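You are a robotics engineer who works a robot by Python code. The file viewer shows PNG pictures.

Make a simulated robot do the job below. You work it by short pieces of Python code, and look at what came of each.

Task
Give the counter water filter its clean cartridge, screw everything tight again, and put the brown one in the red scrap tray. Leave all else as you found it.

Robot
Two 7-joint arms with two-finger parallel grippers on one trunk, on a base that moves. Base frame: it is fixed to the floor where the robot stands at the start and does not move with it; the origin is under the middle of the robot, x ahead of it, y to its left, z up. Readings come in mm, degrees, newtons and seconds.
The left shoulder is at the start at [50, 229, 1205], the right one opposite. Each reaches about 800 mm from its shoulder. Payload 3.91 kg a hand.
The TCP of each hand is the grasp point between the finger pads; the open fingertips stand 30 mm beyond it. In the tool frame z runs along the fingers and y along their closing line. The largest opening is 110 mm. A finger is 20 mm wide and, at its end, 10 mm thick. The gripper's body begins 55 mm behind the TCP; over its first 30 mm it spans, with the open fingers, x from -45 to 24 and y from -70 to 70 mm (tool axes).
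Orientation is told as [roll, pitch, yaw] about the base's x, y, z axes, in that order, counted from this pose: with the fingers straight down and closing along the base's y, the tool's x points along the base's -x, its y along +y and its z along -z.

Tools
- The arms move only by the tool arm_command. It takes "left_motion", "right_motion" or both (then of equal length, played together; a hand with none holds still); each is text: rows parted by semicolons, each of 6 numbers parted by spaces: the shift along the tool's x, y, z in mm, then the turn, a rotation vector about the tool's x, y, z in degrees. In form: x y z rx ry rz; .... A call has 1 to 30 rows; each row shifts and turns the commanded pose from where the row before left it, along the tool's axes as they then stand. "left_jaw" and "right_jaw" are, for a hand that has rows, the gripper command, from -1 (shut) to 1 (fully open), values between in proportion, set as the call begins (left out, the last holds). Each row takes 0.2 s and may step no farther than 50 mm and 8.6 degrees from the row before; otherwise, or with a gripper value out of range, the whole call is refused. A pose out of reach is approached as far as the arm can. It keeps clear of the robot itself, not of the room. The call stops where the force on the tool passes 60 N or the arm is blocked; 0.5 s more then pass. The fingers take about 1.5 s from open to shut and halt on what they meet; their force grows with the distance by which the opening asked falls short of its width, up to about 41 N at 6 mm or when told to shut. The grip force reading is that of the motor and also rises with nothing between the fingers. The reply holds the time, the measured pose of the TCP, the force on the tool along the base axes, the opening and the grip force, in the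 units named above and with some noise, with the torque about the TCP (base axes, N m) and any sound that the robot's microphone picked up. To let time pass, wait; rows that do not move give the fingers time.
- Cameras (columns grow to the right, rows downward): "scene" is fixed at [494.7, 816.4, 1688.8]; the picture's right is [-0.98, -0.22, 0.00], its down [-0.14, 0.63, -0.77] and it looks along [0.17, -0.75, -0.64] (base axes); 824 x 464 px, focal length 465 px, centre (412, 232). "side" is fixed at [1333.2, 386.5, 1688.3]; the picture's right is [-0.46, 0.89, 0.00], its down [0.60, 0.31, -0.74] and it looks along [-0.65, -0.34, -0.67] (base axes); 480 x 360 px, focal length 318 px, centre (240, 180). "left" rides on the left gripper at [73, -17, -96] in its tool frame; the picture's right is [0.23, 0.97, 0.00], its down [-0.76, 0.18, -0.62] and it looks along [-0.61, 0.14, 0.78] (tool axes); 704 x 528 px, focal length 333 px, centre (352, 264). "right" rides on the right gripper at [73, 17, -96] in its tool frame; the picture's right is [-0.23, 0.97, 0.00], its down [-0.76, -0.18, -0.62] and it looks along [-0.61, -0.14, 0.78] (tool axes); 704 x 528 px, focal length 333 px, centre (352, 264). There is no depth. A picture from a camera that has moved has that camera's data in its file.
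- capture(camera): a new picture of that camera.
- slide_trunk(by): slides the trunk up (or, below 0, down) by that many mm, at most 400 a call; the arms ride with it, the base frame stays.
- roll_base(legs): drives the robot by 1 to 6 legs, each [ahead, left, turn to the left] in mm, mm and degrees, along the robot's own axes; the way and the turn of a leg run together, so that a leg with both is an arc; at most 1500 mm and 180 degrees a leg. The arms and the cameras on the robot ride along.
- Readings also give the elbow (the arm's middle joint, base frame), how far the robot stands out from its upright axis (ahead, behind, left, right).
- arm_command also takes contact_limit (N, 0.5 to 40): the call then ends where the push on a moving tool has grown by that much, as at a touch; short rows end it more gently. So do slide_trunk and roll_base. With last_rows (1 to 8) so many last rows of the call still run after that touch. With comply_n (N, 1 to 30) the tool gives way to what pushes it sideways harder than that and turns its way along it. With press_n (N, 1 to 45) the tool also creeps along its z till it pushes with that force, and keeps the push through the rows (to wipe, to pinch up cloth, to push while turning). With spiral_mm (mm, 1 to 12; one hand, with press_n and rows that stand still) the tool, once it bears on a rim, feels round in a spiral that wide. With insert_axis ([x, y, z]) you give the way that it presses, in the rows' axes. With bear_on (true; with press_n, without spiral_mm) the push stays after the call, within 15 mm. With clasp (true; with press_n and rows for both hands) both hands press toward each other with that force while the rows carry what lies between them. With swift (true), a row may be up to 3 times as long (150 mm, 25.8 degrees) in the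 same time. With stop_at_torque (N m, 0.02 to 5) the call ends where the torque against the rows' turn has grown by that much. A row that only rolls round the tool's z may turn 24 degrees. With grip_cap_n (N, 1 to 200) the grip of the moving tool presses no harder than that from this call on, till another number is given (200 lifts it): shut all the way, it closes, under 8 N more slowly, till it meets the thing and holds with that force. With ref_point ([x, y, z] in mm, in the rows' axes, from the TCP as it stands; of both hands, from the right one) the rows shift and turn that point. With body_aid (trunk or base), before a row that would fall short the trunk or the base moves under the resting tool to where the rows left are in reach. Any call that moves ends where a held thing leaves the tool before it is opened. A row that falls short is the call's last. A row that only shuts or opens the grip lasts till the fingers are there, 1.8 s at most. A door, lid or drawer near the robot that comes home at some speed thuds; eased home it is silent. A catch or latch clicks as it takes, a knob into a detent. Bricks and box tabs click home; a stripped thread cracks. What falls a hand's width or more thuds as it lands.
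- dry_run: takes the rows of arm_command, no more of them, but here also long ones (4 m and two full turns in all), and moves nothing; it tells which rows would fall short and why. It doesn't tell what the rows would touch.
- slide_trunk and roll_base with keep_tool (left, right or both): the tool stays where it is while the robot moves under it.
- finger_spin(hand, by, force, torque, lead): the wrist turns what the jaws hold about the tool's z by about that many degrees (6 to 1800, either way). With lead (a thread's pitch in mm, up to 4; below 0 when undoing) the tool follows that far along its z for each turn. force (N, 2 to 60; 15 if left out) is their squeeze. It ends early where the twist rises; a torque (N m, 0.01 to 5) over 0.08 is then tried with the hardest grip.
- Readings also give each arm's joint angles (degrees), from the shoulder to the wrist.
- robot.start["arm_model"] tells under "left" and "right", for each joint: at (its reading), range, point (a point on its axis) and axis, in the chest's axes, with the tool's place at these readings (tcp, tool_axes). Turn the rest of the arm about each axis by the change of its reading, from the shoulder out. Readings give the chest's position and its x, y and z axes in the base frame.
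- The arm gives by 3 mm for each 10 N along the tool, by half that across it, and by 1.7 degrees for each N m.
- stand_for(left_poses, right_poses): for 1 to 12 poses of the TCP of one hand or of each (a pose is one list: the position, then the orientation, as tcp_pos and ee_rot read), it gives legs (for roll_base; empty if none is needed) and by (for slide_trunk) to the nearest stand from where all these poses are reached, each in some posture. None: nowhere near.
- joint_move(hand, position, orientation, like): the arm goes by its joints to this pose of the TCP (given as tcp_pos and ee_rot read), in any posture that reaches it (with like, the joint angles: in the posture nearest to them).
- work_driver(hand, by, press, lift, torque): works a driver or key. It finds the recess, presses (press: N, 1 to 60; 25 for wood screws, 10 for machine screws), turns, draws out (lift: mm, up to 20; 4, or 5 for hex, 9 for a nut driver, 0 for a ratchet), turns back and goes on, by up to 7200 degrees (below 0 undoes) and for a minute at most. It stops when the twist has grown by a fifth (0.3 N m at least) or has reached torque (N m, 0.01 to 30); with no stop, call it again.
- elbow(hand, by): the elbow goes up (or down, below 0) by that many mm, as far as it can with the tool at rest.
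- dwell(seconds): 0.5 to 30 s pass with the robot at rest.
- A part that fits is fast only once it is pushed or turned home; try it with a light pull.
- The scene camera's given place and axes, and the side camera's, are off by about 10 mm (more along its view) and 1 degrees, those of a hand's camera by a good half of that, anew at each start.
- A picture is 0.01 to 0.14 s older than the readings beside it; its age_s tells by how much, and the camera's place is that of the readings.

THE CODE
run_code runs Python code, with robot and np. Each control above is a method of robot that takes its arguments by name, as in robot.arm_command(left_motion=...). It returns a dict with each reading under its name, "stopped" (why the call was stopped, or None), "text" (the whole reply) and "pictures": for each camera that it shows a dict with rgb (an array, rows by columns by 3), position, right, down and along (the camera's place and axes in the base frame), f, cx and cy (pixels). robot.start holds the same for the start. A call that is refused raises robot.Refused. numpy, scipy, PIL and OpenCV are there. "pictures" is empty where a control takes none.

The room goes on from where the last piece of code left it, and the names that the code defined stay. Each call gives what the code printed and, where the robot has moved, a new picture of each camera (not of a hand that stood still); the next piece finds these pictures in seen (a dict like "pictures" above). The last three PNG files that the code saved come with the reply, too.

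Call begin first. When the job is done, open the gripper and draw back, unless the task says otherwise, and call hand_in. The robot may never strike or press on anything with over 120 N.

Request:
begin()

```text
The code runs in /workdir/runs/start0.
time_s: 0.0
left_tcp_pos: [415.7, -6.0, 1284.9]
left_ee_rot: [0.0, -0.1, 0.0]
left_wrist_force: [0.2, 0.3, 0.5]
left_moment: [-0.02, -0.03, -0.01]
left_opening: 109.9
left_grip_force: 0.0
left_joint angles: [120.3, 8.2, -80.8, 73.5, 116.5, -110.0, 72.6]
left_elbow: [314.8, 253.3, 1364.8]
right_tcp_pos: [269.5, -387.4, 1270.8]
right_ee_rot: [0.0, -0.1, 0.1]
right_wrist_force: [0.0, -0.9, -0.1]
right_moment: [-0.04, -0.02, -0.02]
right_opening: 109.7
right_grip_force: 0.1
right_joint angles: [23.5, 125.3, 5.4, 112.3, 133.3, -103.3, 21.7]
right_elbow: [-4.7, -480.9, 1378.7]
trunk travel left (down, up): [-425.0, 78.0]
robot x, y, heading: [1.3, -1.0, -0.0]
stands out: [461.0, 295.0, 318.0, 553.0]
chest position: [-1.0, -0.6, 1204.4]
chest axes: [[1.0, 0.0, 0.0], [0.0, 1.0, 0.0], [0.0, 0.0, 1.0]]
at 0 s; pictures: scene, right, left, side
```

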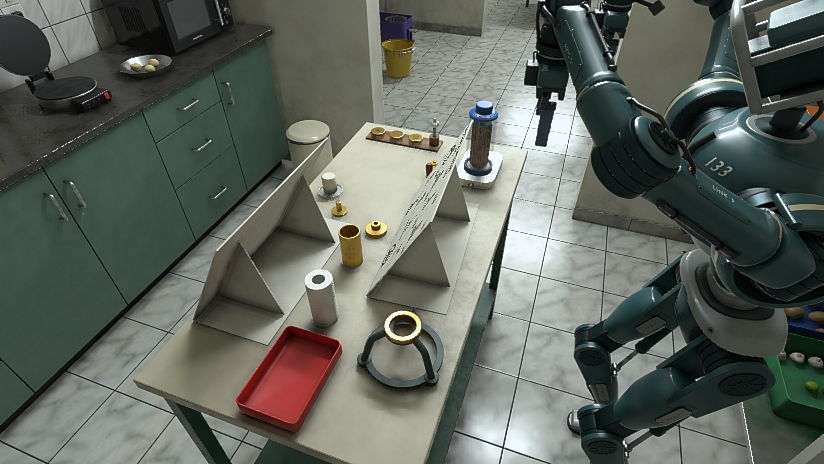

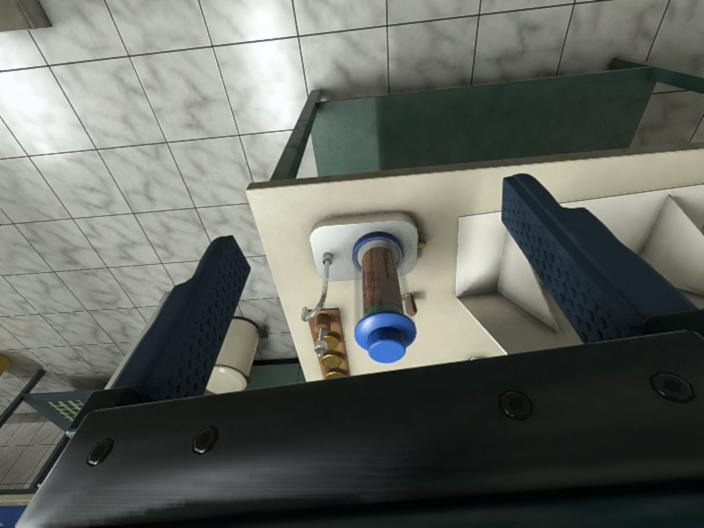

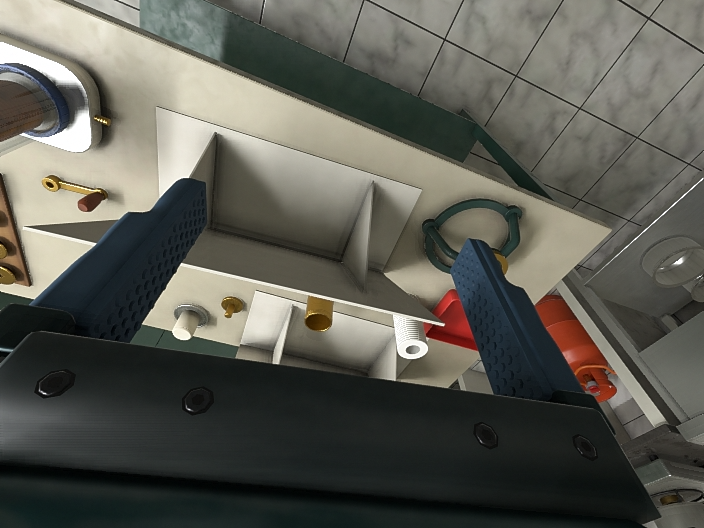

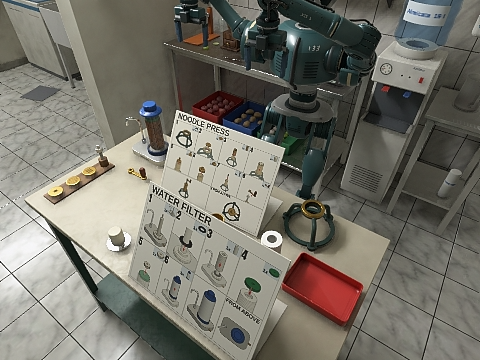

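```python
from PIL import Image
import numpy as np, cv2
print(robot.start.keys())
P=robot.start['pictures']
def save(img,name,box=None,s=1):
    im=Image.fromarray(img)
    if box: im=im.crop(box)
    im=im.resize((int(im.width*s),int(im.height*s)),Image.LANCZOS)
    im.save(name)
save(P['side']['rgb'],'a.png',(110,170,300,360),6)
save(P['scene']['rgb'],'b.png',(280,80,540,340),4)
save(P['right']['rgb'],'c.png',(280,190,460,390),5)
for k,v in P.items(): print(k,{a:b for a,b in v.items() if a!='rgb'})
print(robot.start['arm_model'])
```

```text
dict_keys(['stopped', 'text', 'time_s', 'left_tcp_pos', 'left_ee_rot', 'left_wrist_force', 'left_moment', 'left_opening', 'left_grip_force', 'left_joint angles', 'left_elbow', 'right_tcp_pos', 'right_ee_rot', 'right_wrist_force', 'right_moment', 'right_opening', 'right_grip_force', 'right_joint angles', 'right_elbow', 'trunk travel left (down, up)', 'robot x, y, heading', 'stands out', 'chest position', 'chest axes', 'pictures', 'arm_model'])
scene {'position': array([ 494.7,  816.4, 1688.8]), 'right': array([-0.9762, -0.2167,  0.    ]), 'down': array([-0.1395,  0.6285, -0.7652]), 'along': array([ 0.1658, -0.747 , -0.6438]), 'f': 465.2, 'cx': 412.0, 'cy': 232.0, 'age_s': 0.112}
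right {'position': array([ 197.9, -370.6, 1365.8]), 'right': array([2.262e-01, 9.741e-01, 4.000e-04]), 'down': array([ 0.7609, -0.1769,  0.6243]), 'along': array([ 0.6082, -0.1409, -0.7812]), 'f': 333.3, 'cx': 352.0, 'cy': 264.0, 'age_s': 0.108}
left {'position': array([ 344.1,  -23. , 1381.7]), 'right': array([-2.287e-01,  9.735e-01, -2.000e-04]), 'down': array([0.7609, 0.179 , 0.6236]), 'along': array([ 0.6072,  0.1425, -0.7816]), 'f': 333.3, 'cx': 352.0, 'cy': 264.0, 'age_s': 0.104}
side {'position': array([1333.2,  386.5, 1688.3]), 'right': array([-0.4643,  0.8857,  0.    ]), 'down': array([ 0.5972,  0.3131, -0.7385]), 'along': array([-0.654 , -0.3429, -0.6743]), 'f': 318.2, 'cx': 240.0, 'cy': 180.0, 'age_s': 0.109}
{'left': {'at': [120.29, 8.18, -80.83, 73.52, 116.5, -109.96, 72.59], 'range': [[-66.0, 170.0], [-23.0, 147.0], [-147.0, 147.0], [2.0, 144.0], [-164.0, 164.0], [-115.0, 115.0], [-172.0, 172.0]], 'point': [[50.0, 164.6, 0.0], [50.0, 229.0, 0.0], [129.5, 242.2, 46.4], [315.8, 253.6, 158.9], [359.0, 175.8, 200.1], [416.4, -7.2, 269.8], [416.5, -7.2, 214.8]], 'axis': [[0.0, -1.0, 0.0], [-0.5044, 0.0, 0.8635], [-0.8547, -0.1423, -0.4992], [0.5175, -0.1577, -0.841], [-0.2817, 0.8967, -0.3415], [-0.954, -0.2998, -0.0002], [-0.0002, 0.0, 1.0]], 'slides': [False, False, False, False, False, False, False], 'tcp': [416.5, -7.2, 79.8], 'tool_axes': [[-1.0, -0.0007, -0.0002], [-0.0007, 1.0, 0.0], [0.0002, 0.0, -1.0]]}, 'right': {'at': [23.5, 125.25, 5.36, 112.35, 133.25, -103.31, 21.75], 'range': [[-66.0, 170.0], [-23.0, 147.0], [-147.0, 147.0], [2.0, 144.0], [-164.0, 164.0], [-115.0, 115.0], [-172.0, 172.0]], 'point': [[50.0, -164.6, 0.0], [50.0, -229.0, 0.0], [28.6, -304.9, 49.2], [-3.7, -481.1, 173.4], [85.5, -461.2, 208.9], [269.9, -387.7, 256.0], [270.0, -387.7,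 201.0]], 'axis': [[0.0, -1.0, 0.0], [-0.9171, 0.0, -0.3987], [-0.2301, -0.8166, 0.5293], [-0.4099, 0.5747, 0.7084], [0.9038, 0.3604, 0.2306], [0.3702, -0.9289, 0.0005], [0.0006, -0.0003, -1.0]], 'slides': [False, False, False, False, False, False, False], 'tcp': [270.0, -387.7, 66.0], 'tool_axes': [[-1.0, 0.0003, -0.0006], [0.0003, 1.0, -0.0003], [0.0006, -0.0003, -1.0]]}}
at 0 s; pictures: a.png, b.png, c.png
```

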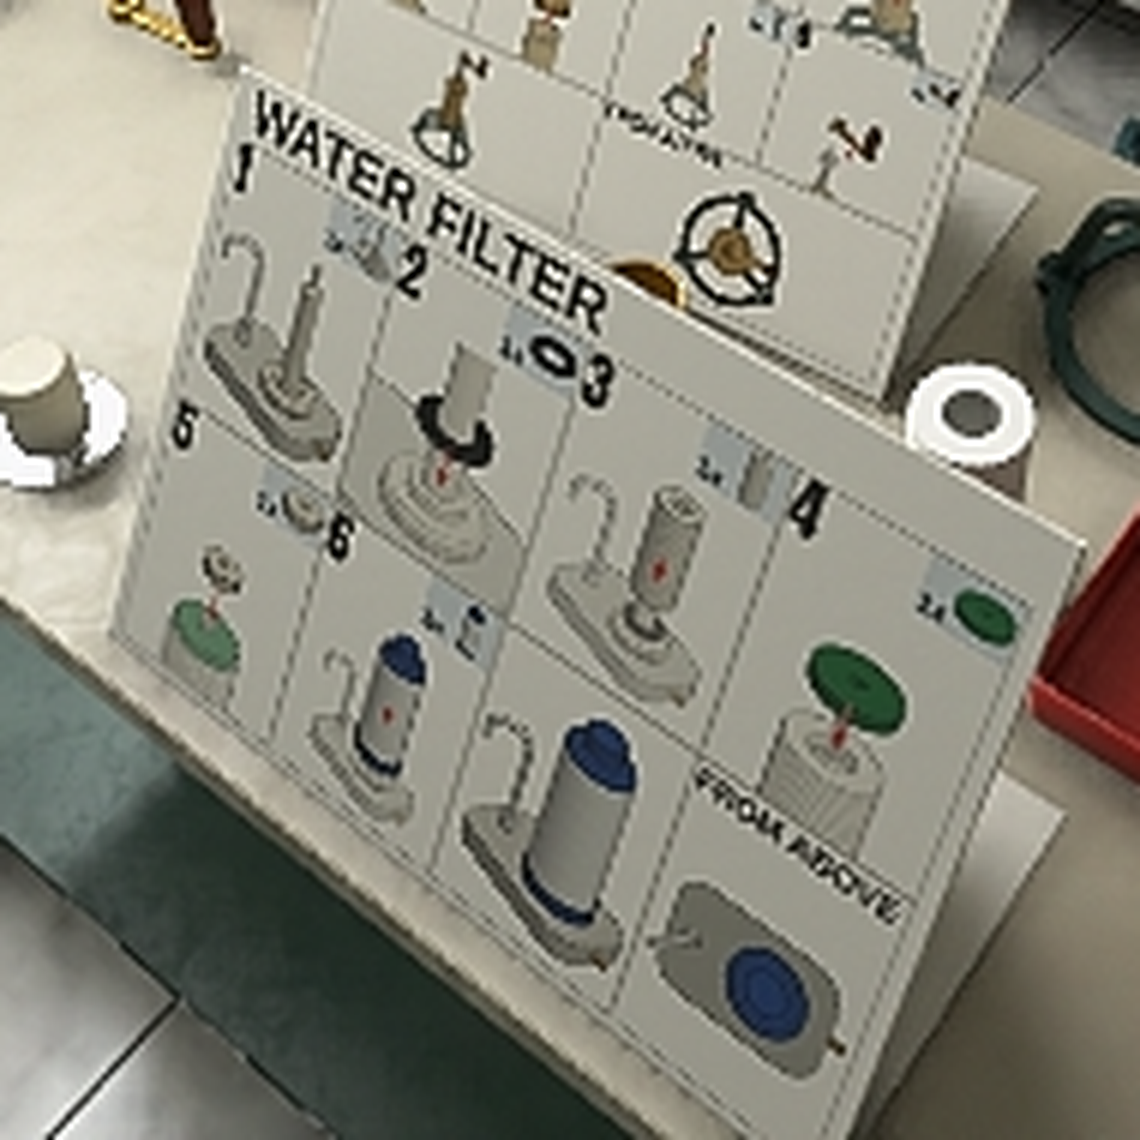

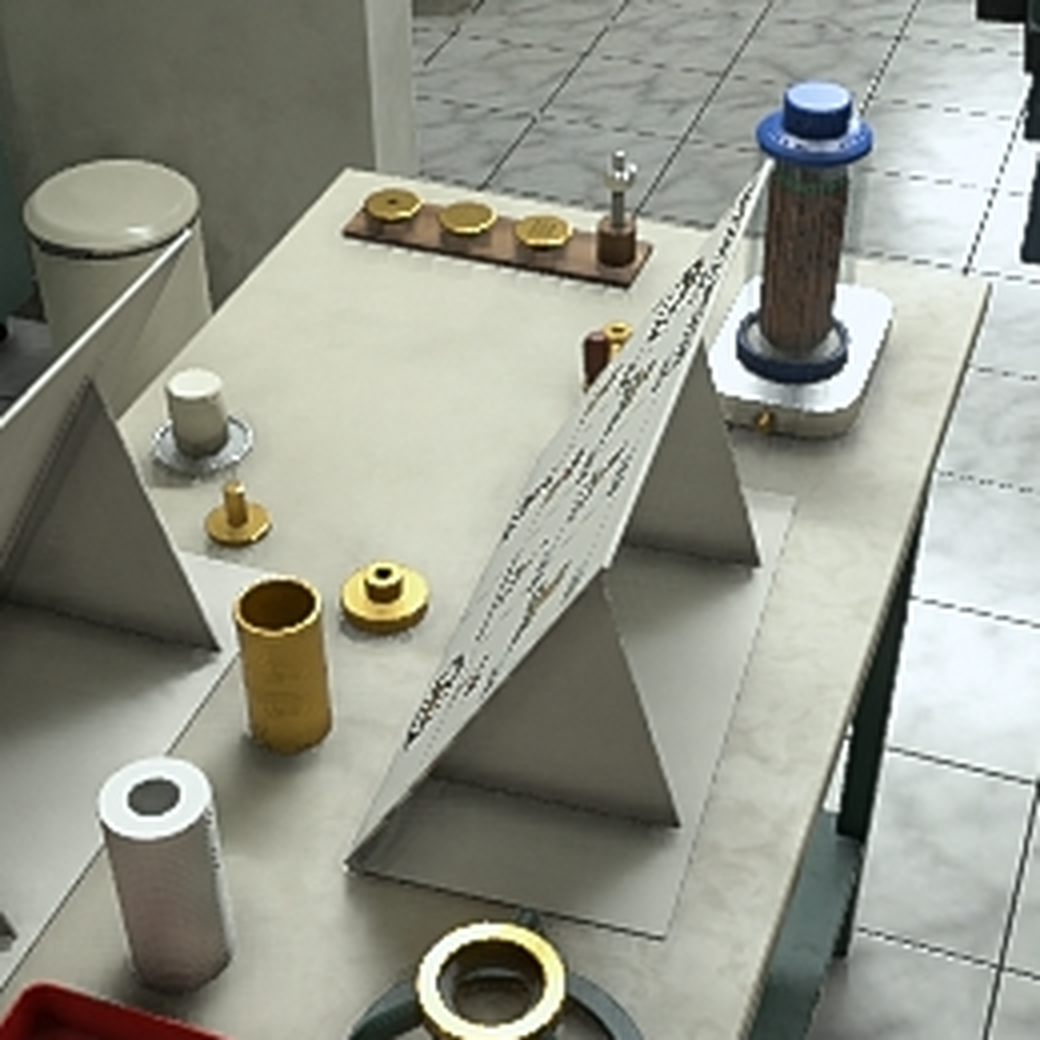

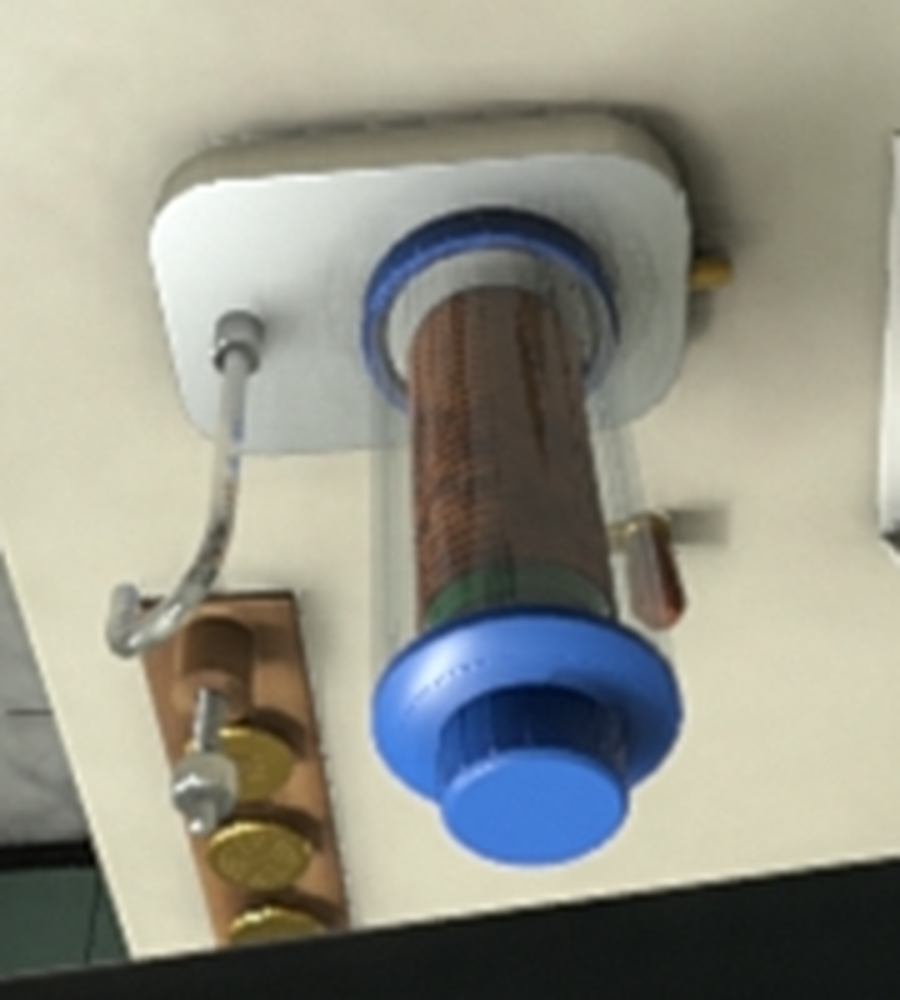

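```python
from scipy.spatial.transform import Rotation as Rot
def ray(p,u,v):
    d=np.array(p['along'])+np.array(p['right'])*(u-p['cx'])/p['f']+np.array(p['down'])*(v-p['cy'])/p['f']
    return np.array(p['position'],float),d/np.linalg.norm(d)
def tri(*obs):
    A=np.zeros((3,3));b=np.zeros(3);rs=[]
    for p,u,v in obs:
        o,d=ray(p,u,v);M=np.eye(3)-np.outer(d,d);A+=M;b+=M@o;rs.append((o,M))
    x=np.linalg.solve(A,b)
    return x.round(1),[round(float(np.linalg.norm(M@(x-o))),1) for o,M in rs]
def onz(p,u,v,z):
    o,d=ray(p,u,v);return (o+d*(z-o[2])/d[2]).round(1)
def proj(p,X):
    d=np.array(X,float)-p['position'];z=d@p['along']
    return np.array([p['cx']+p['f']*(d@p['right'])/z,p['cy']+p['f']*(d@p['down'])/z])
S,D,L,R=P['scene'],P['side'],P['left'],P['right']
print('knob top',tri((S,484.5,104.5),(D,149.5,104),(R,386.7,351.4)))
print('white top',tri((S,319,279),(D,272,238.5),(L,412.5,350)))
print('table corner near right',tri((S,527.5,151),(R,247,188)))
print('table corner near left',tri((D,390,239.5),(L,612,230)))
print('brass cyl top',tri((S,349.6,231),(L,318,322)))
print('cup',tri((S,328.6,176),(D,115,231),(L,182,333)))
save(D['rgb'],'a.png',(0,80,240,260),5)
save(D['rgb'],'b.png',(200,140,440,360),5)
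save(L['rgb'],'c.png',(0,0,704,400),2)
```

```text
knob top (array([ 554.8, -406.4, 1112.6]), [18.8, 11.3, 9.6])
white top (array([825.2, 209.7, 994.1]), [7.6, 8.3, 4.4])
table corner near right (array([ 400.7, -588.1,  891. ]), [15.7, 15.7])
table corner near left (array([559.8, 521.3, 862. ]), [0.8, 0.8])
brass cyl top (array([819.9,  20.4, 971. ]), [7.2, 7.2])
cup (array([ 971.8, -242.4,  927.7]), [15.7, 11.3, 9.5])
at 0 s; pictures: a.png, b.png, c.png
```

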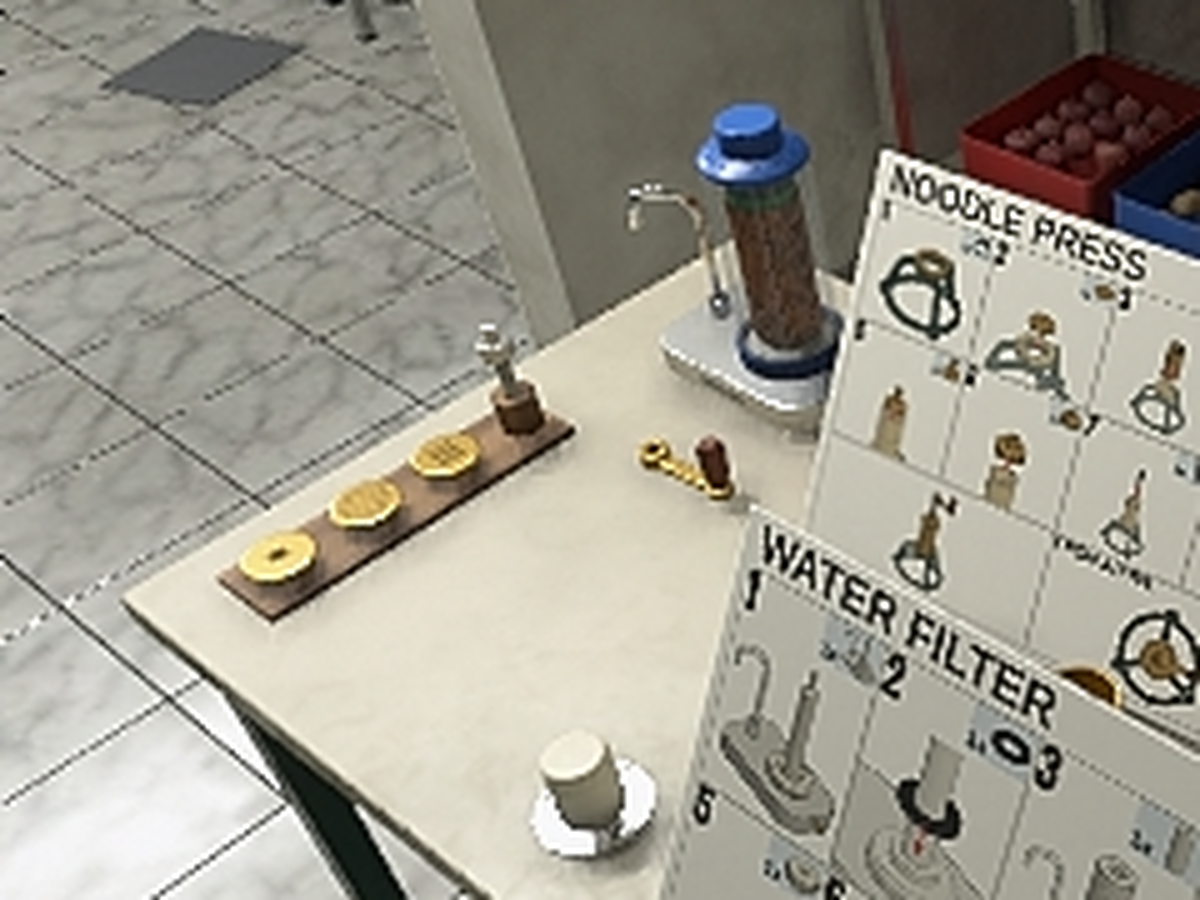

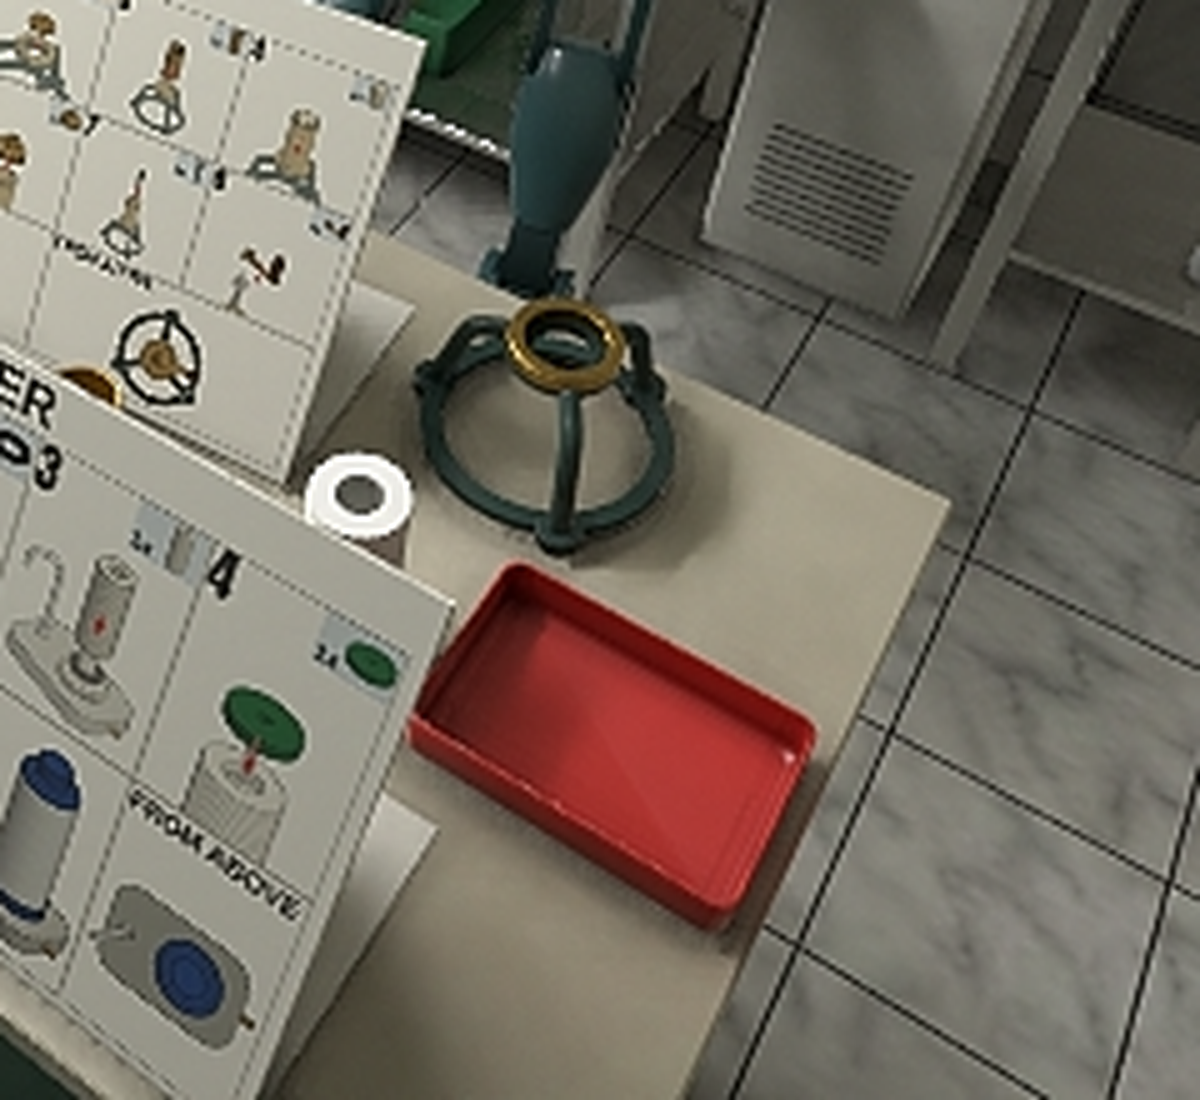

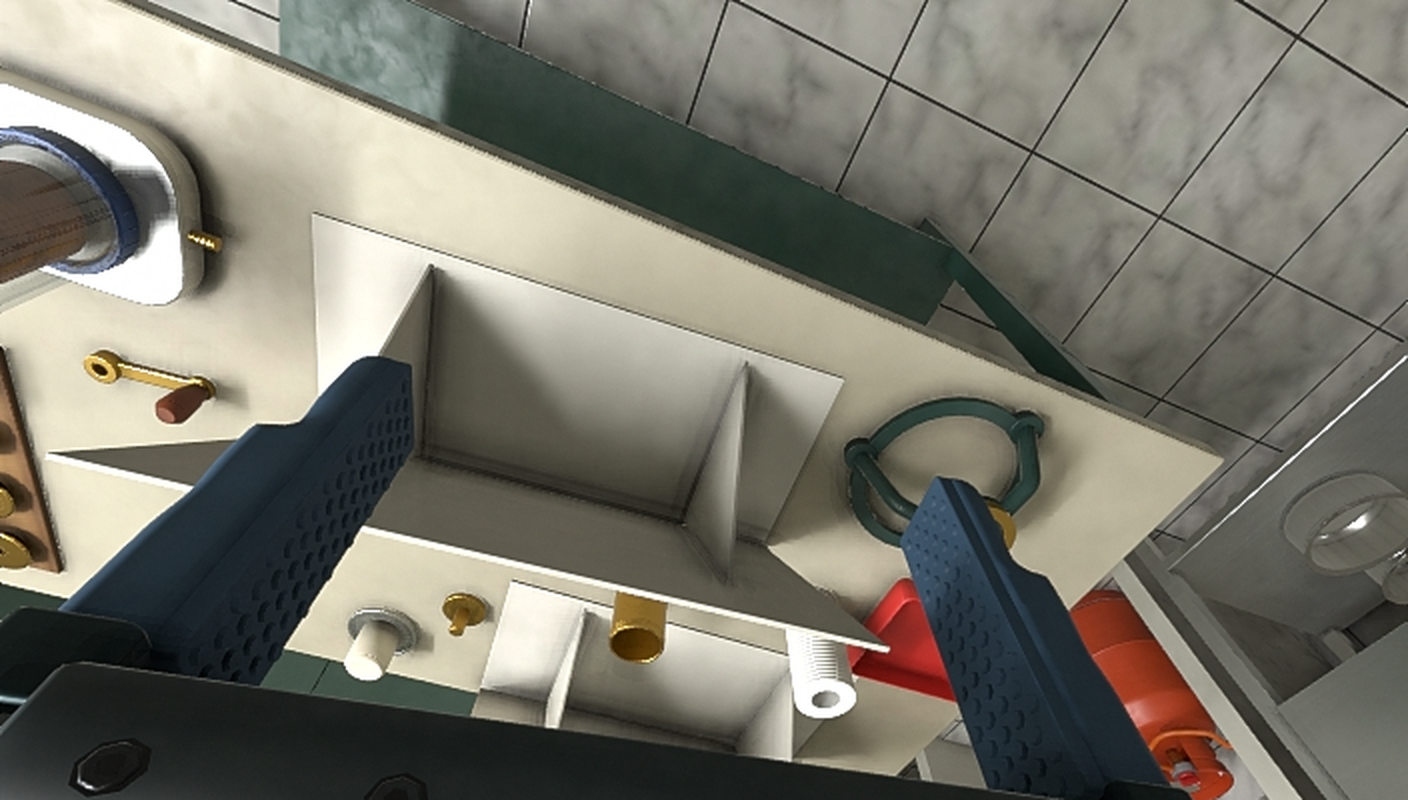

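```python
import pickle
R0=np.diag([-1.,1,-1])
def rpy2R(r): return Rot.from_euler('xyz',r,degrees=True).as_matrix()@R0
def R2rpy(M): return Rot.from_matrix(M@R0.T).as_euler('xyz',degrees=True)
st=dict(robot.start)
def upd(r):
    for k,v in r.items():
        if k!='pictures': st[k]=v
    return r
def pose(h): return np.array(st[h+'_tcp_pos'],float),rpy2R(st[h+'_ee_rot'])
def brief(r,hs=('left','right')):
    s=f"t={r.get('time_s')} stopped={r.get('stopped')}"
    for h in hs:
        if h+'_tcp_pos' in r:
            s+=f"\n  {h}: p={r[h+'_tcp_pos']} rot={r[h+'_ee_rot']} F={r[h+'_wrist_force']} M={r[h+'_moment']} open={r[h+'_opening']} gf={r[h+'_grip_force']}"
    print(s)
def mkrows(p0,Ra,p1,Rb,step=35,astep=7,n=None):
    rv=Rot.from_matrix(Ra.T@Rb).as_rotvec()
    if n is None: n=max(1,int(np.ceil(np.linalg.norm(p1-p0)/step)),int(np.ceil(np.degrees(np.linalg.norm(rv))/astep)))
    rows=[];Rc=Ra.copy();dR=Rot.from_rotvec(rv/n).as_matrix()
    for i in range(n):
        rows.append(np.r_[Rc.T@((p1-p0)/n),np.degrees(rv/n)]);Rc=Rc@dR
    return rows
def fmt(rows): return '; '.join(' '.join(f'{x:.3f}' for x in r) for r in rows)
def cmd(h,rows,jaw=None,q=False,**kw):
    a={h+'_motion':fmt(rows)}
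    if jaw is not None: a[h+'_jaw']=jaw
    r=upd(robot.arm_command(**a,**kw))
    if not q: brief(r,(h,))
    return r
def goto(h,p=None,rpy=None,jaw=None,step=35,astep=7,q=False,**kw):
    p0,Ra=pose(h)
    p1=p0 if p is None else np.array(p,float)
    Rb=Ra if rpy is None else rpy2R(rpy)
    rows=mkrows(p0,Ra,p1,Rb,step,astep)
    while rows:
        r=cmd(h,rows[:30],jaw,q=q,**kw);rows=rows[30:]
        if r['stopped']: break
    return r
def dry(h,*poses):
    p0,Ra=pose(h);rows=[]
    for p,rpy in poses:
        p1=np.array(p,float);Rb=rpy2R(rpy)
        rows+=mkrows(p0,Ra,p1,Rb,400,60);p0,Ra=p1,Rb
    r=robot.dry_run(**{h+'_motion':fmt(rows)});print(r['text']);return r
views=[]
def cap(c,name=None,keep=True):
    r=robot.capture(camera=c);p=dict(r['pictures'][c])
    if c in('left','right'):
        p['tcp'],p['R']=pose(c)
    p['cam']=c
    if keep: views.append(p)
    if name: save(p['rgb'],name)
    return p
r=robot.capture(camera='right');print(r['text'],r.keys())
dry('right',([430,-400,1250],[0,0,0]),([555,-406,1200],[0,0,0]),([555,-406,1200],[0,0,90]),([555,-406,1200],[0,0,-90]))
r=goto('right',[420,-400,1220],[0,0,0]);print(r['text'])
v=cap('right')
```

```text
taken dict_keys(['stopped', 'text', 'taken', 'pictures'])
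every row is in reach
t=1.5 stopped=None
  right: p=[421.6, -402.4, 1219.6] rot=[0.0, 0.0, 0.1] F=[-0.4, 0.4, 0.1] M=[0.0, 0.01, 0.01] open=109.7 gf=0.0
time_s: 1.5
left_tcp_pos: [415.7, -6.0, 1284.9]
left_ee_rot: [0.0, -0.1, 0.0]
left_wrist_force: [-0.9, -0.5, 0.2]
left_moment: [0.01, 0.01, -0.04]
left_opening: 109.9
left_grip_force: 0.1
left_joint angles: [120.3, 8.2, -80.8, 73.5, 116.5, -110.0, 72.6]
left_elbow: [314.8, 253.3, 1364.8]
right_tcp_pos: [421.6, -402.4, 1219.6]
right_ee_rot: [0.0, 0.0, 0.1]
right_wrist_force: [-0.4, 0.4, 0.1]
right_moment: [0.0, 0.01, 0.01]
right_opening: 109.7
right_grip_force: 0.0
right_joint angles: [-15.8, 132.7, 18.6, 90.3, 130.8, -88.2, 12.7]
right_elbow: [126.3, -450.6, 1406.8]
right joints allow a turn about the tool's z of: [170.0, -190.0]
trunk travel left (down, up): [-425.0, 78.0]
robot x, y, heading: [1.3, -1.0, -0.0]
stands out: [468.0, 295.0, 318.0, 521.0]
chest position: [-1.0, -0.6, 1204.4]
chest axes: [[1.0, 0.0, 0.0], [0.0, 1.0, 0.0001], [0.0, -0.0001, 1.0]]
at 2 s; pictures: scene, right, side
```

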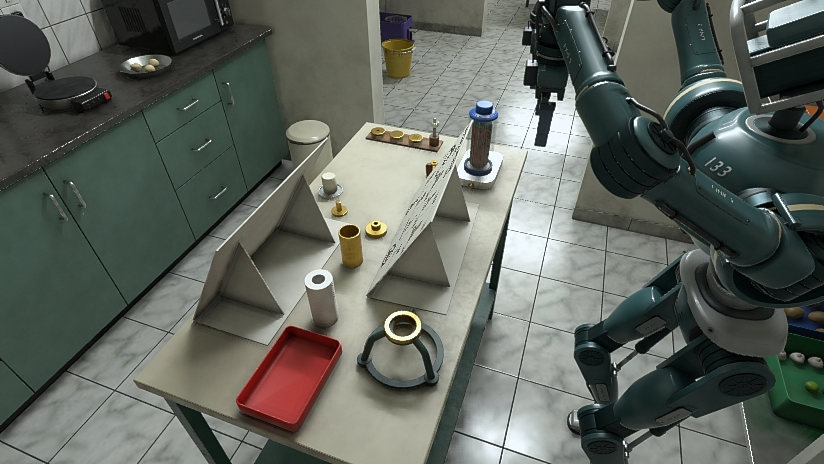

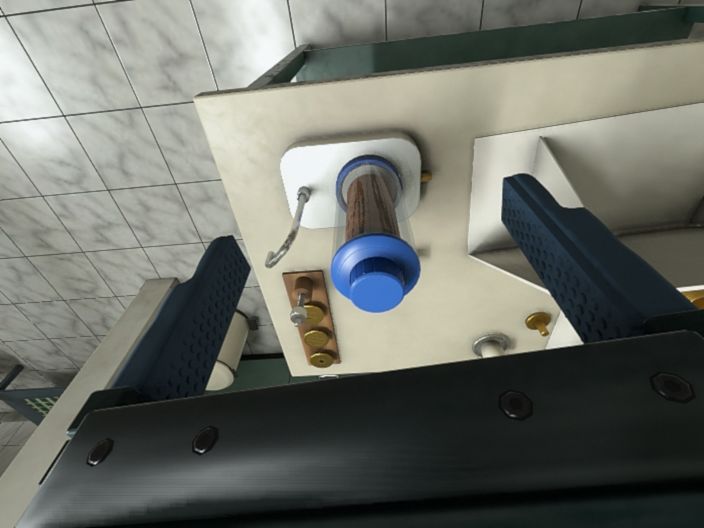

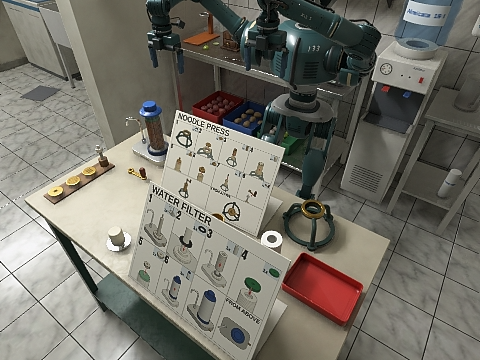

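```python
for p,rp in [([500,-410,1220],[0,0,0]),([555,-406,1210],[0,0,0]),([555,-330,1230],[0,0,-60]),([555,-400,1220],[0,0,-90]),([520,-470,1220],[0,0,45]),([555,-480,1220],[0,0,90]),([555,-410,1230],[0,0,120]),([470,-410,1220],[0,0,20])]:
    r=goto('right',p,rp)
    if r['stopped']: break
    v=cap('right')
def sheet(imgs,name,cols=3,s=0.6):
    ims=[cv2.resize(i,None,fx=s,fy=s,interpolation=cv2.INTER_AREA) for i in imgs]
    while len(ims)%cols: ims.append(np.zeros_like(ims[0]))
    Image.fromarray(np.vstack([np.hstack(ims[i:i+cols]) for i in range(0,len(ims),cols)])).save(name)
sheet([v['rgb'] for v in views],'a.png',3,0.75)
```

```text
t=2.6 stopped=None
  right: p=[499.2, -407.5, 1218.0] rot=[0.0, 0.0, 0.1] F=[0.5, -0.2, 0.7] M=[-0.01, -0.01, 0.01] open=109.7 gf=0.1
t=3.5 stopped=None
  right: p=[552.5, -405.7, 1211.7] rot=[0.1, 0.0, 0.1] F=[-0.3, 0.0, -0.1] M=[0.01, -0.03, 0.0] open=109.7 gf=0.1
t=5.7 stopped=None
  right: p=[558.3, -333.6, 1231.5] rot=[-0.3, -0.1, -60.6] F=[0.6, 0.6, -0.5] M=[0.02, 0.0, 0.01] open=109.7 gf=0.0
t=7.2 stopped=None
  right: p=[555.7, -398.9, 1218.4] rot=[0.1, 0.1, -89.9] F=[-0.3, -0.1, 0.1] M=[0.03, -0.03, -0.02] open=109.7 gf=0.1
t=11.7 stopped=None
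  right: p=[519.5, -468.5, 1221.0] rot=[-0.3, 0.0, 45.5] F=[0.2, -0.8, 0.0] M=[-0.01, 0.0, -0.02] open=109.7 gf=0.1
t=13.6 stopped=None
  right: p=[555.1, -480.7, 1218.2] rot=[0.2, -0.1, 89.9] F=[0.8, 0.0, 0.8] M=[0.0, 0.01, 0.04] open=109.7 gf=0.1
t=14.9 stopped=None
  right: p=[554.5, -409.3, 1230.4] rot=[-0.1, 0.0, 119.8] F=[-0.6, 1.0, -0.6] M=[-0.01, 0.02, 0.04] open=109.7 gf=0.1
t=18.4 stopped=None
  right: p=[469.9, -412.1, 1219.8] rot=[0.0, 0.0, 20.0] F=[0.6, 1.1, -0.1] M=[0.01, 0.0, -0.03] open=109.7 gf=0.1
at 18 s; pictures: scene, right, side, a.png
```

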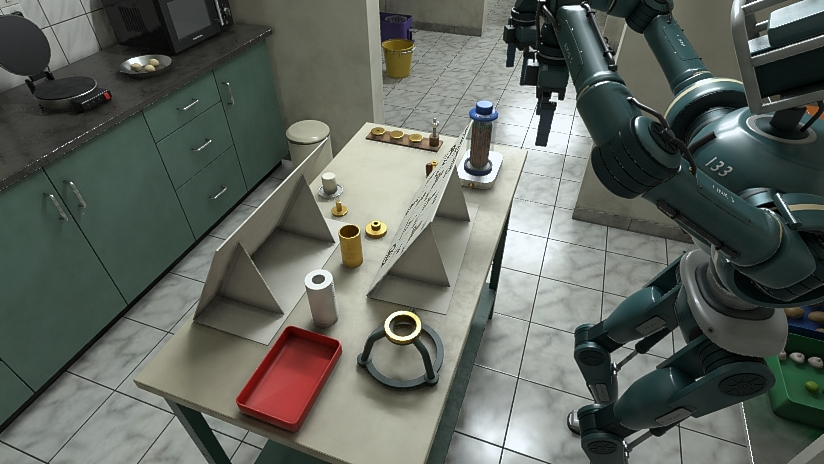

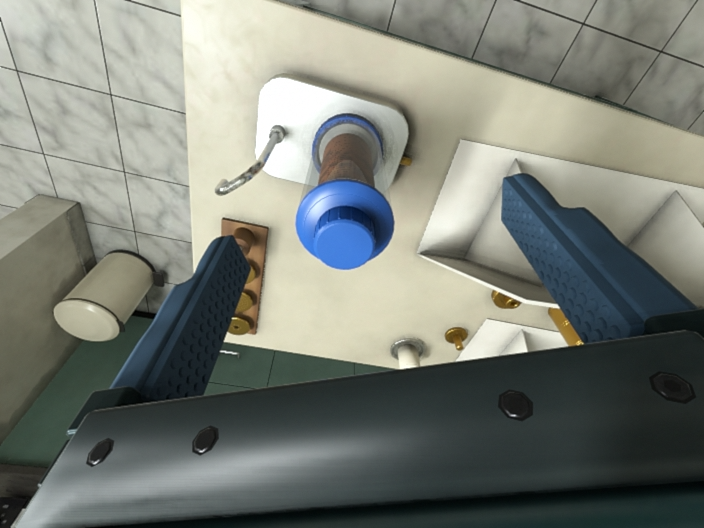

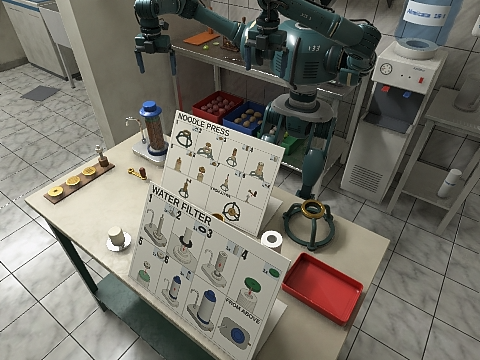

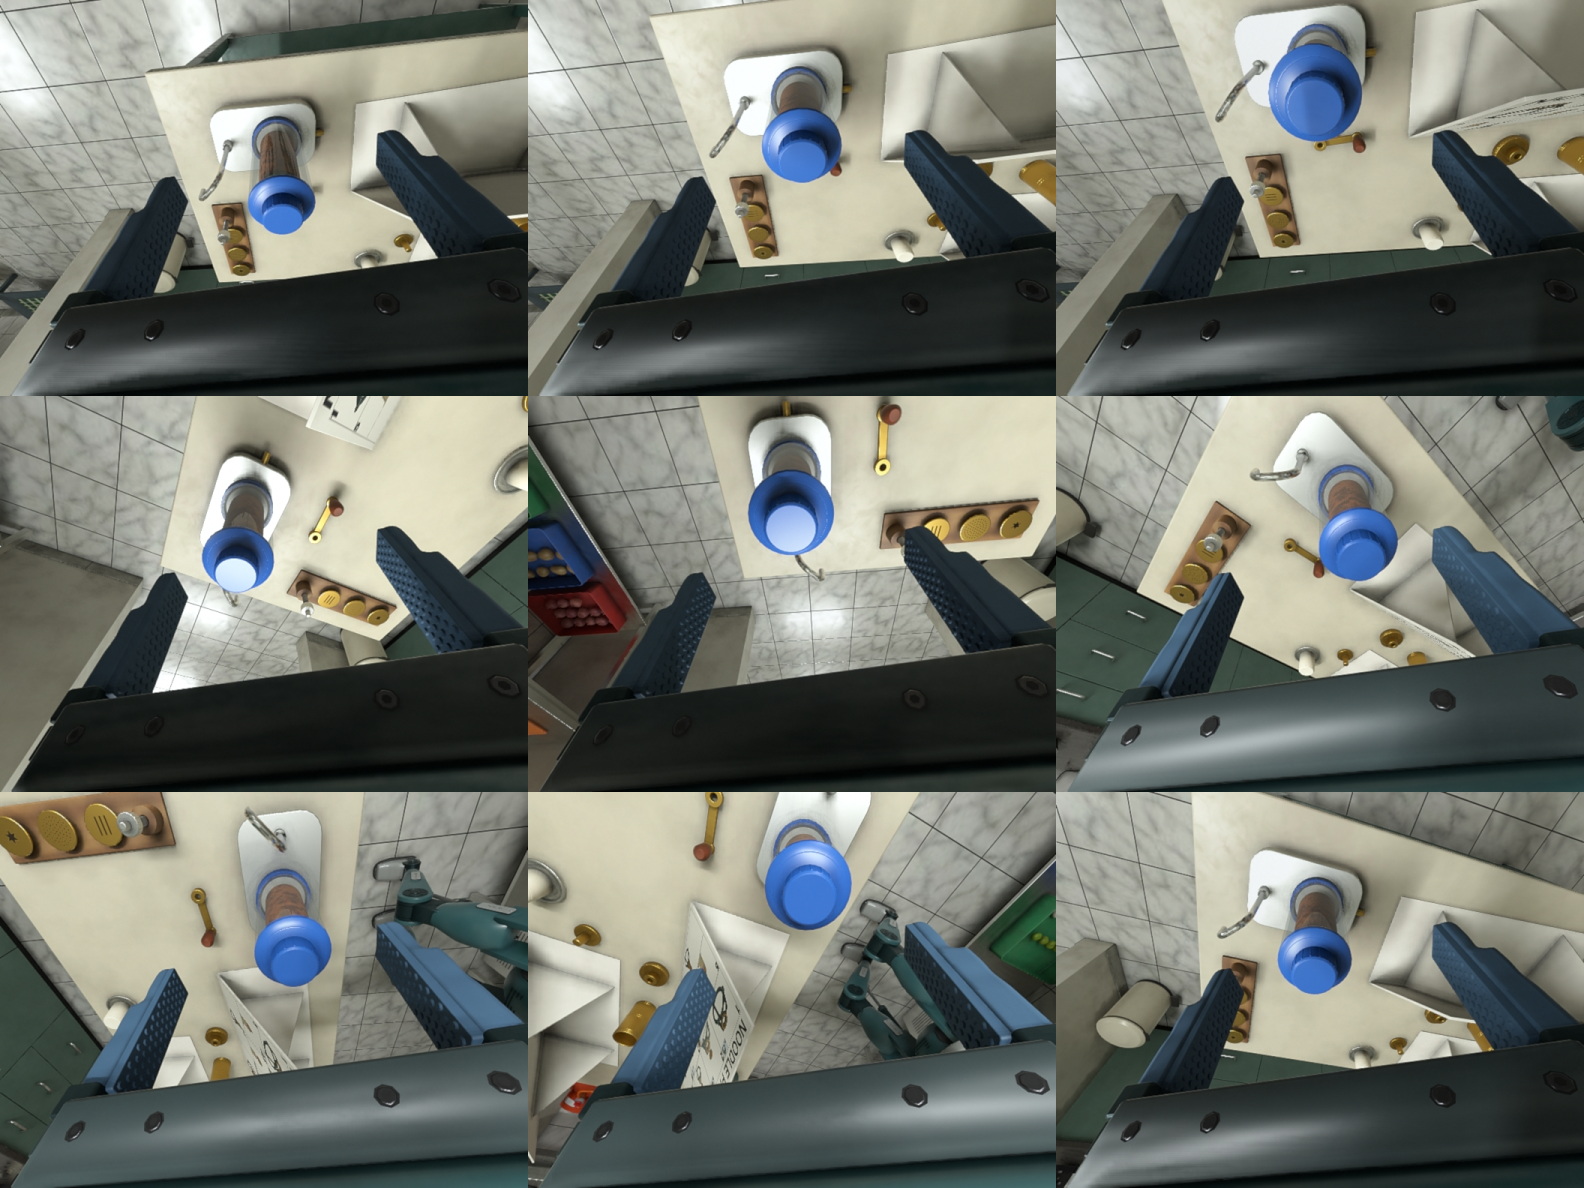

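```python
from scipy.optimize import least_squares
def camR(p): return np.c_[p['right'],p['down'],p['along']]
def gmask(cam):
    m=np.full((528,704),255,np.uint8)
    pts=np.array([(0,528),(0,470),(60,420),(100,380),(165,285),(210,228),(245,228),(258,270),(215,390),(585,335),(495,220),(495,168),(535,165),(600,205),(704,295),(704,528)])
    if cam=='left': pts=np.c_[704-pts[:,0],pts[:,1]]
    cv2.fillPoly(m,[pts.astype(np.int32)],0)
    return m
sift=cv2.SIFT_create(contrastThreshold=0.015)
def feats(p):
    if 'kp' not in p:
        g=cv2.cvtColor(p['rgb'],cv2.COLOR_RGB2GRAY)
        g2=cv2.resize(g,None,fx=2,fy=2,interpolation=cv2.INTER_CUBIC)
        m=cv2.resize(gmask(p['cam']),None,fx=2,fy=2) if p['cam'] in('left','right') else None
        k,d=sift.detectAndCompute(g2,m)
        p['kp']=(np.array([x.pt for x in k])-0.25+0.5)/2;p['des']=d
    return p['kp'],p['des']
def matches(vs):
    out=[];bf=cv2.BFMatcher()
    for i in range(len(vs)):
        for j in range(i+1,len(vs)):
            a,b=vs[i],vs[j]
            ka,da=feats(a);kb,db=feats(b)
            for m,n in bf.knnMatch(da,db,k=2):
                if m.distance<0.7*n.distance:
                    u,w=ka[m.queryIdx],kb[m.trainIdx]
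                    try: X,e=tri((a,*u),(b,*w))
                    except: continue
                    if (X-a['position'])@a['along']<50: continue
                    if np.linalg.norm(proj(a,X)-u)<6 and X[2]>-150: out.append((i,j,*u,*w))
    return np.array(out)
M=matches(views);print(len(M))
import collections;print(collections.Counter([(int(a),int(b)) for a,b in M[:,:2]]))
for v in views:
    print(v['R'].T@(v['position']-v['tcp']), (v['R'].T@camR(v)).round(3)[:,2], v['age_s'])
```

```text
2214
Counter({(0, 1): 393, (1, 2): 390, (0, 2): 267, (0, 8): 152, (1, 8): 117, (2, 8): 106, (3, 4): 96, (6, 7): 89, (5, 8): 60, (1, 3): 56, (2, 3): 56, (0, 3): 52, (2, 4): 46, (1, 4): 44, (5, 6): 44, (0, 4): 36, (1, 5): 21, (2, 5): 21, (2, 6): 17, (3, 8): 17, (0, 5): 16, (4, 6): 14, (4, 7): 14, (7, 8): 13, (4, 8): 11, (6, 8): 11, (5, 7): 10, (2, 7): 8, (0, 6): 7, (3, 5): 7, (3, 6): 7, (1, 6): 6, (4, 5): 6, (1, 7): 3, (3, 7): 1})
[ 70.76830172  18.22354168 -95.4       ] [-0.605 -0.143  0.783] 0.101
[ 72.37056821  16.92633619 -96.4       ] [-0.607 -0.142  0.782] 0.089
[ 71.57144209  16.59246719 -95.97118687] [-0.607 -0.144  0.782] 0.118
[ 73.73187334  19.10906677 -93.73016815] [-0.608 -0.141  0.781] 0.091
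[ 72.7369617   17.19311671 -95.34333296] [-0.609 -0.14   0.781] 0.101
[ 73.89242267  16.05457272 -95.68537279] [-0.606 -0.141  0.783] 0.113
[ 72.96137274  17.40957917 -96.56730627] [-0.606 -0.142  0.783] 0.104
[ 72.38151271  18.12189014 -96.53177568] [-0.607 -0.141  0.783] 0.115
[ 72.14524381  17.85171689 -96.9       ] [-0.606 -0.14   0.783] 0.115
at 18 s; pictures: none, as the robot has not moved
```

```python
def ortho(M):
    U,_,Vt=np.linalg.svd(M);return U@Vt
def corr(p,x,dv=None):
    Rc=ortho(camR(p));q=dict(p)
    pos=np.array(p['position'])+Rc@x[:3];Rn=Rc@Rot.from_rotvec(np.radians(x[3:6])).as_matrix()
    if dv is not None:
        pos=pos+dv[:3];Rn=Rot.from_rotvec(np.radians(dv[3:])).as_matrix()@Rn
    q.update(position=pos,right=Rn[:,0],down=Rn[:,1],along=Rn[:,2]);return q
def rays(p,uv):
    d=np.c_[(uv[:,0]-p['cx'])/p['f'],(uv[:,1]-p['cy'])/p['f'],np.ones(len(uv))]@camR(p).T
    return d/np.linalg.norm(d,axis=1)[:,None]
def epi(vs,M):
    res=np.zeros(len(M))
    for i,j in set(map(tuple,M[:,:2].astype(int))):
        s=(M[:,0]==i)&(M[:,1]==j);a,b=vs[i],vs[j]
        da,db=rays(a,M[s,2:4]),rays(b,M[s,4:6]);t=b['position']-a['position'];t=t/np.linalg.norm(t)
        na=np.cross(t,da);nb=np.cross(t,db)
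        res[s]=np.sum(na*db,1)/np.sqrt((na**2).sum(1)+(nb**2).sum(1))*333
    return res
def calib(vs,M,sp=0.7,sr=0.08):
    n=len(vs)
    def f(x):
        cs=[corr(v,x[:6],x[6+6*i:12+6*i]) for i,v in enumerate(vs)]
        e=epi(cs,M)/0.4
        e=np.sign(e)*np.sqrt(2*np.log1p(e*e/2))
        return np.r_[e,x[:3]/5,x[3:6]/0.6,(x[6:].reshape(-1,6)/np.array([sp]*3+[sr]*3)).ravel()]
    s=least_squares(f,np.zeros(6+6*n),x_scale=np.tile([1,1,1,.1,.1,.1],n+1),diff_step=None)
    cov=np.linalg.inv(s.jac.T@s.jac)
    print('mount',s.x[:6].round(2),'sd',np.sqrt(np.diag(cov))[:6].round(2))
    print(s.x[6:].reshape(-1,6).round(2))
    cs=[corr(v,s.x[:6],s.x[6+6*i:12+6*i]) for i,v in enumerate(vs)]
    print('med epi',np.median(abs(epi(vs,M))),np.median(abs(epi(cs,M))))
    return s.x[:6],cs
xr,cs=calib(views,M)
save(views[2]['rgb'],'a.png',(200,0,500,230),4)
save(views[5]['rgb'],'b.png',(230,0,530,280),4)
```

```text
mount [-3.42  0.32  0.25  0.21 -0.42  0.15] sd [0.75 3.18 3.94 0.05 0.19 0.23]
[[ 0.31  0.26 -0.15  0.02  0.12 -0.05]
 [-0.21 -0.14 -0.1   0.02  0.13 -0.03]
 [ 0.11 -0.35  0.25  0.07  0.08 -0.01]
 [-0.06  0.88  0.19 -0.13 -0.04  0.04]
 [-0.12 -0.21 -1.17 -0.04 -0.02 -0.01]
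 [ 0.92  0.08  0.18  0.04 -0.02  0.09]
 [-0.73  0.29  0.83  0.02 -0.11  0.05]
 [-0.01 -0.31 -0.34 -0.02 -0.04  0.  ]
 [-0.21 -0.49  0.31  0.07 -0.12 -0.08]]
med epi 0.4077822720692713 0.09716352855908966
at 18 s; pictures: a.png, b.png
```

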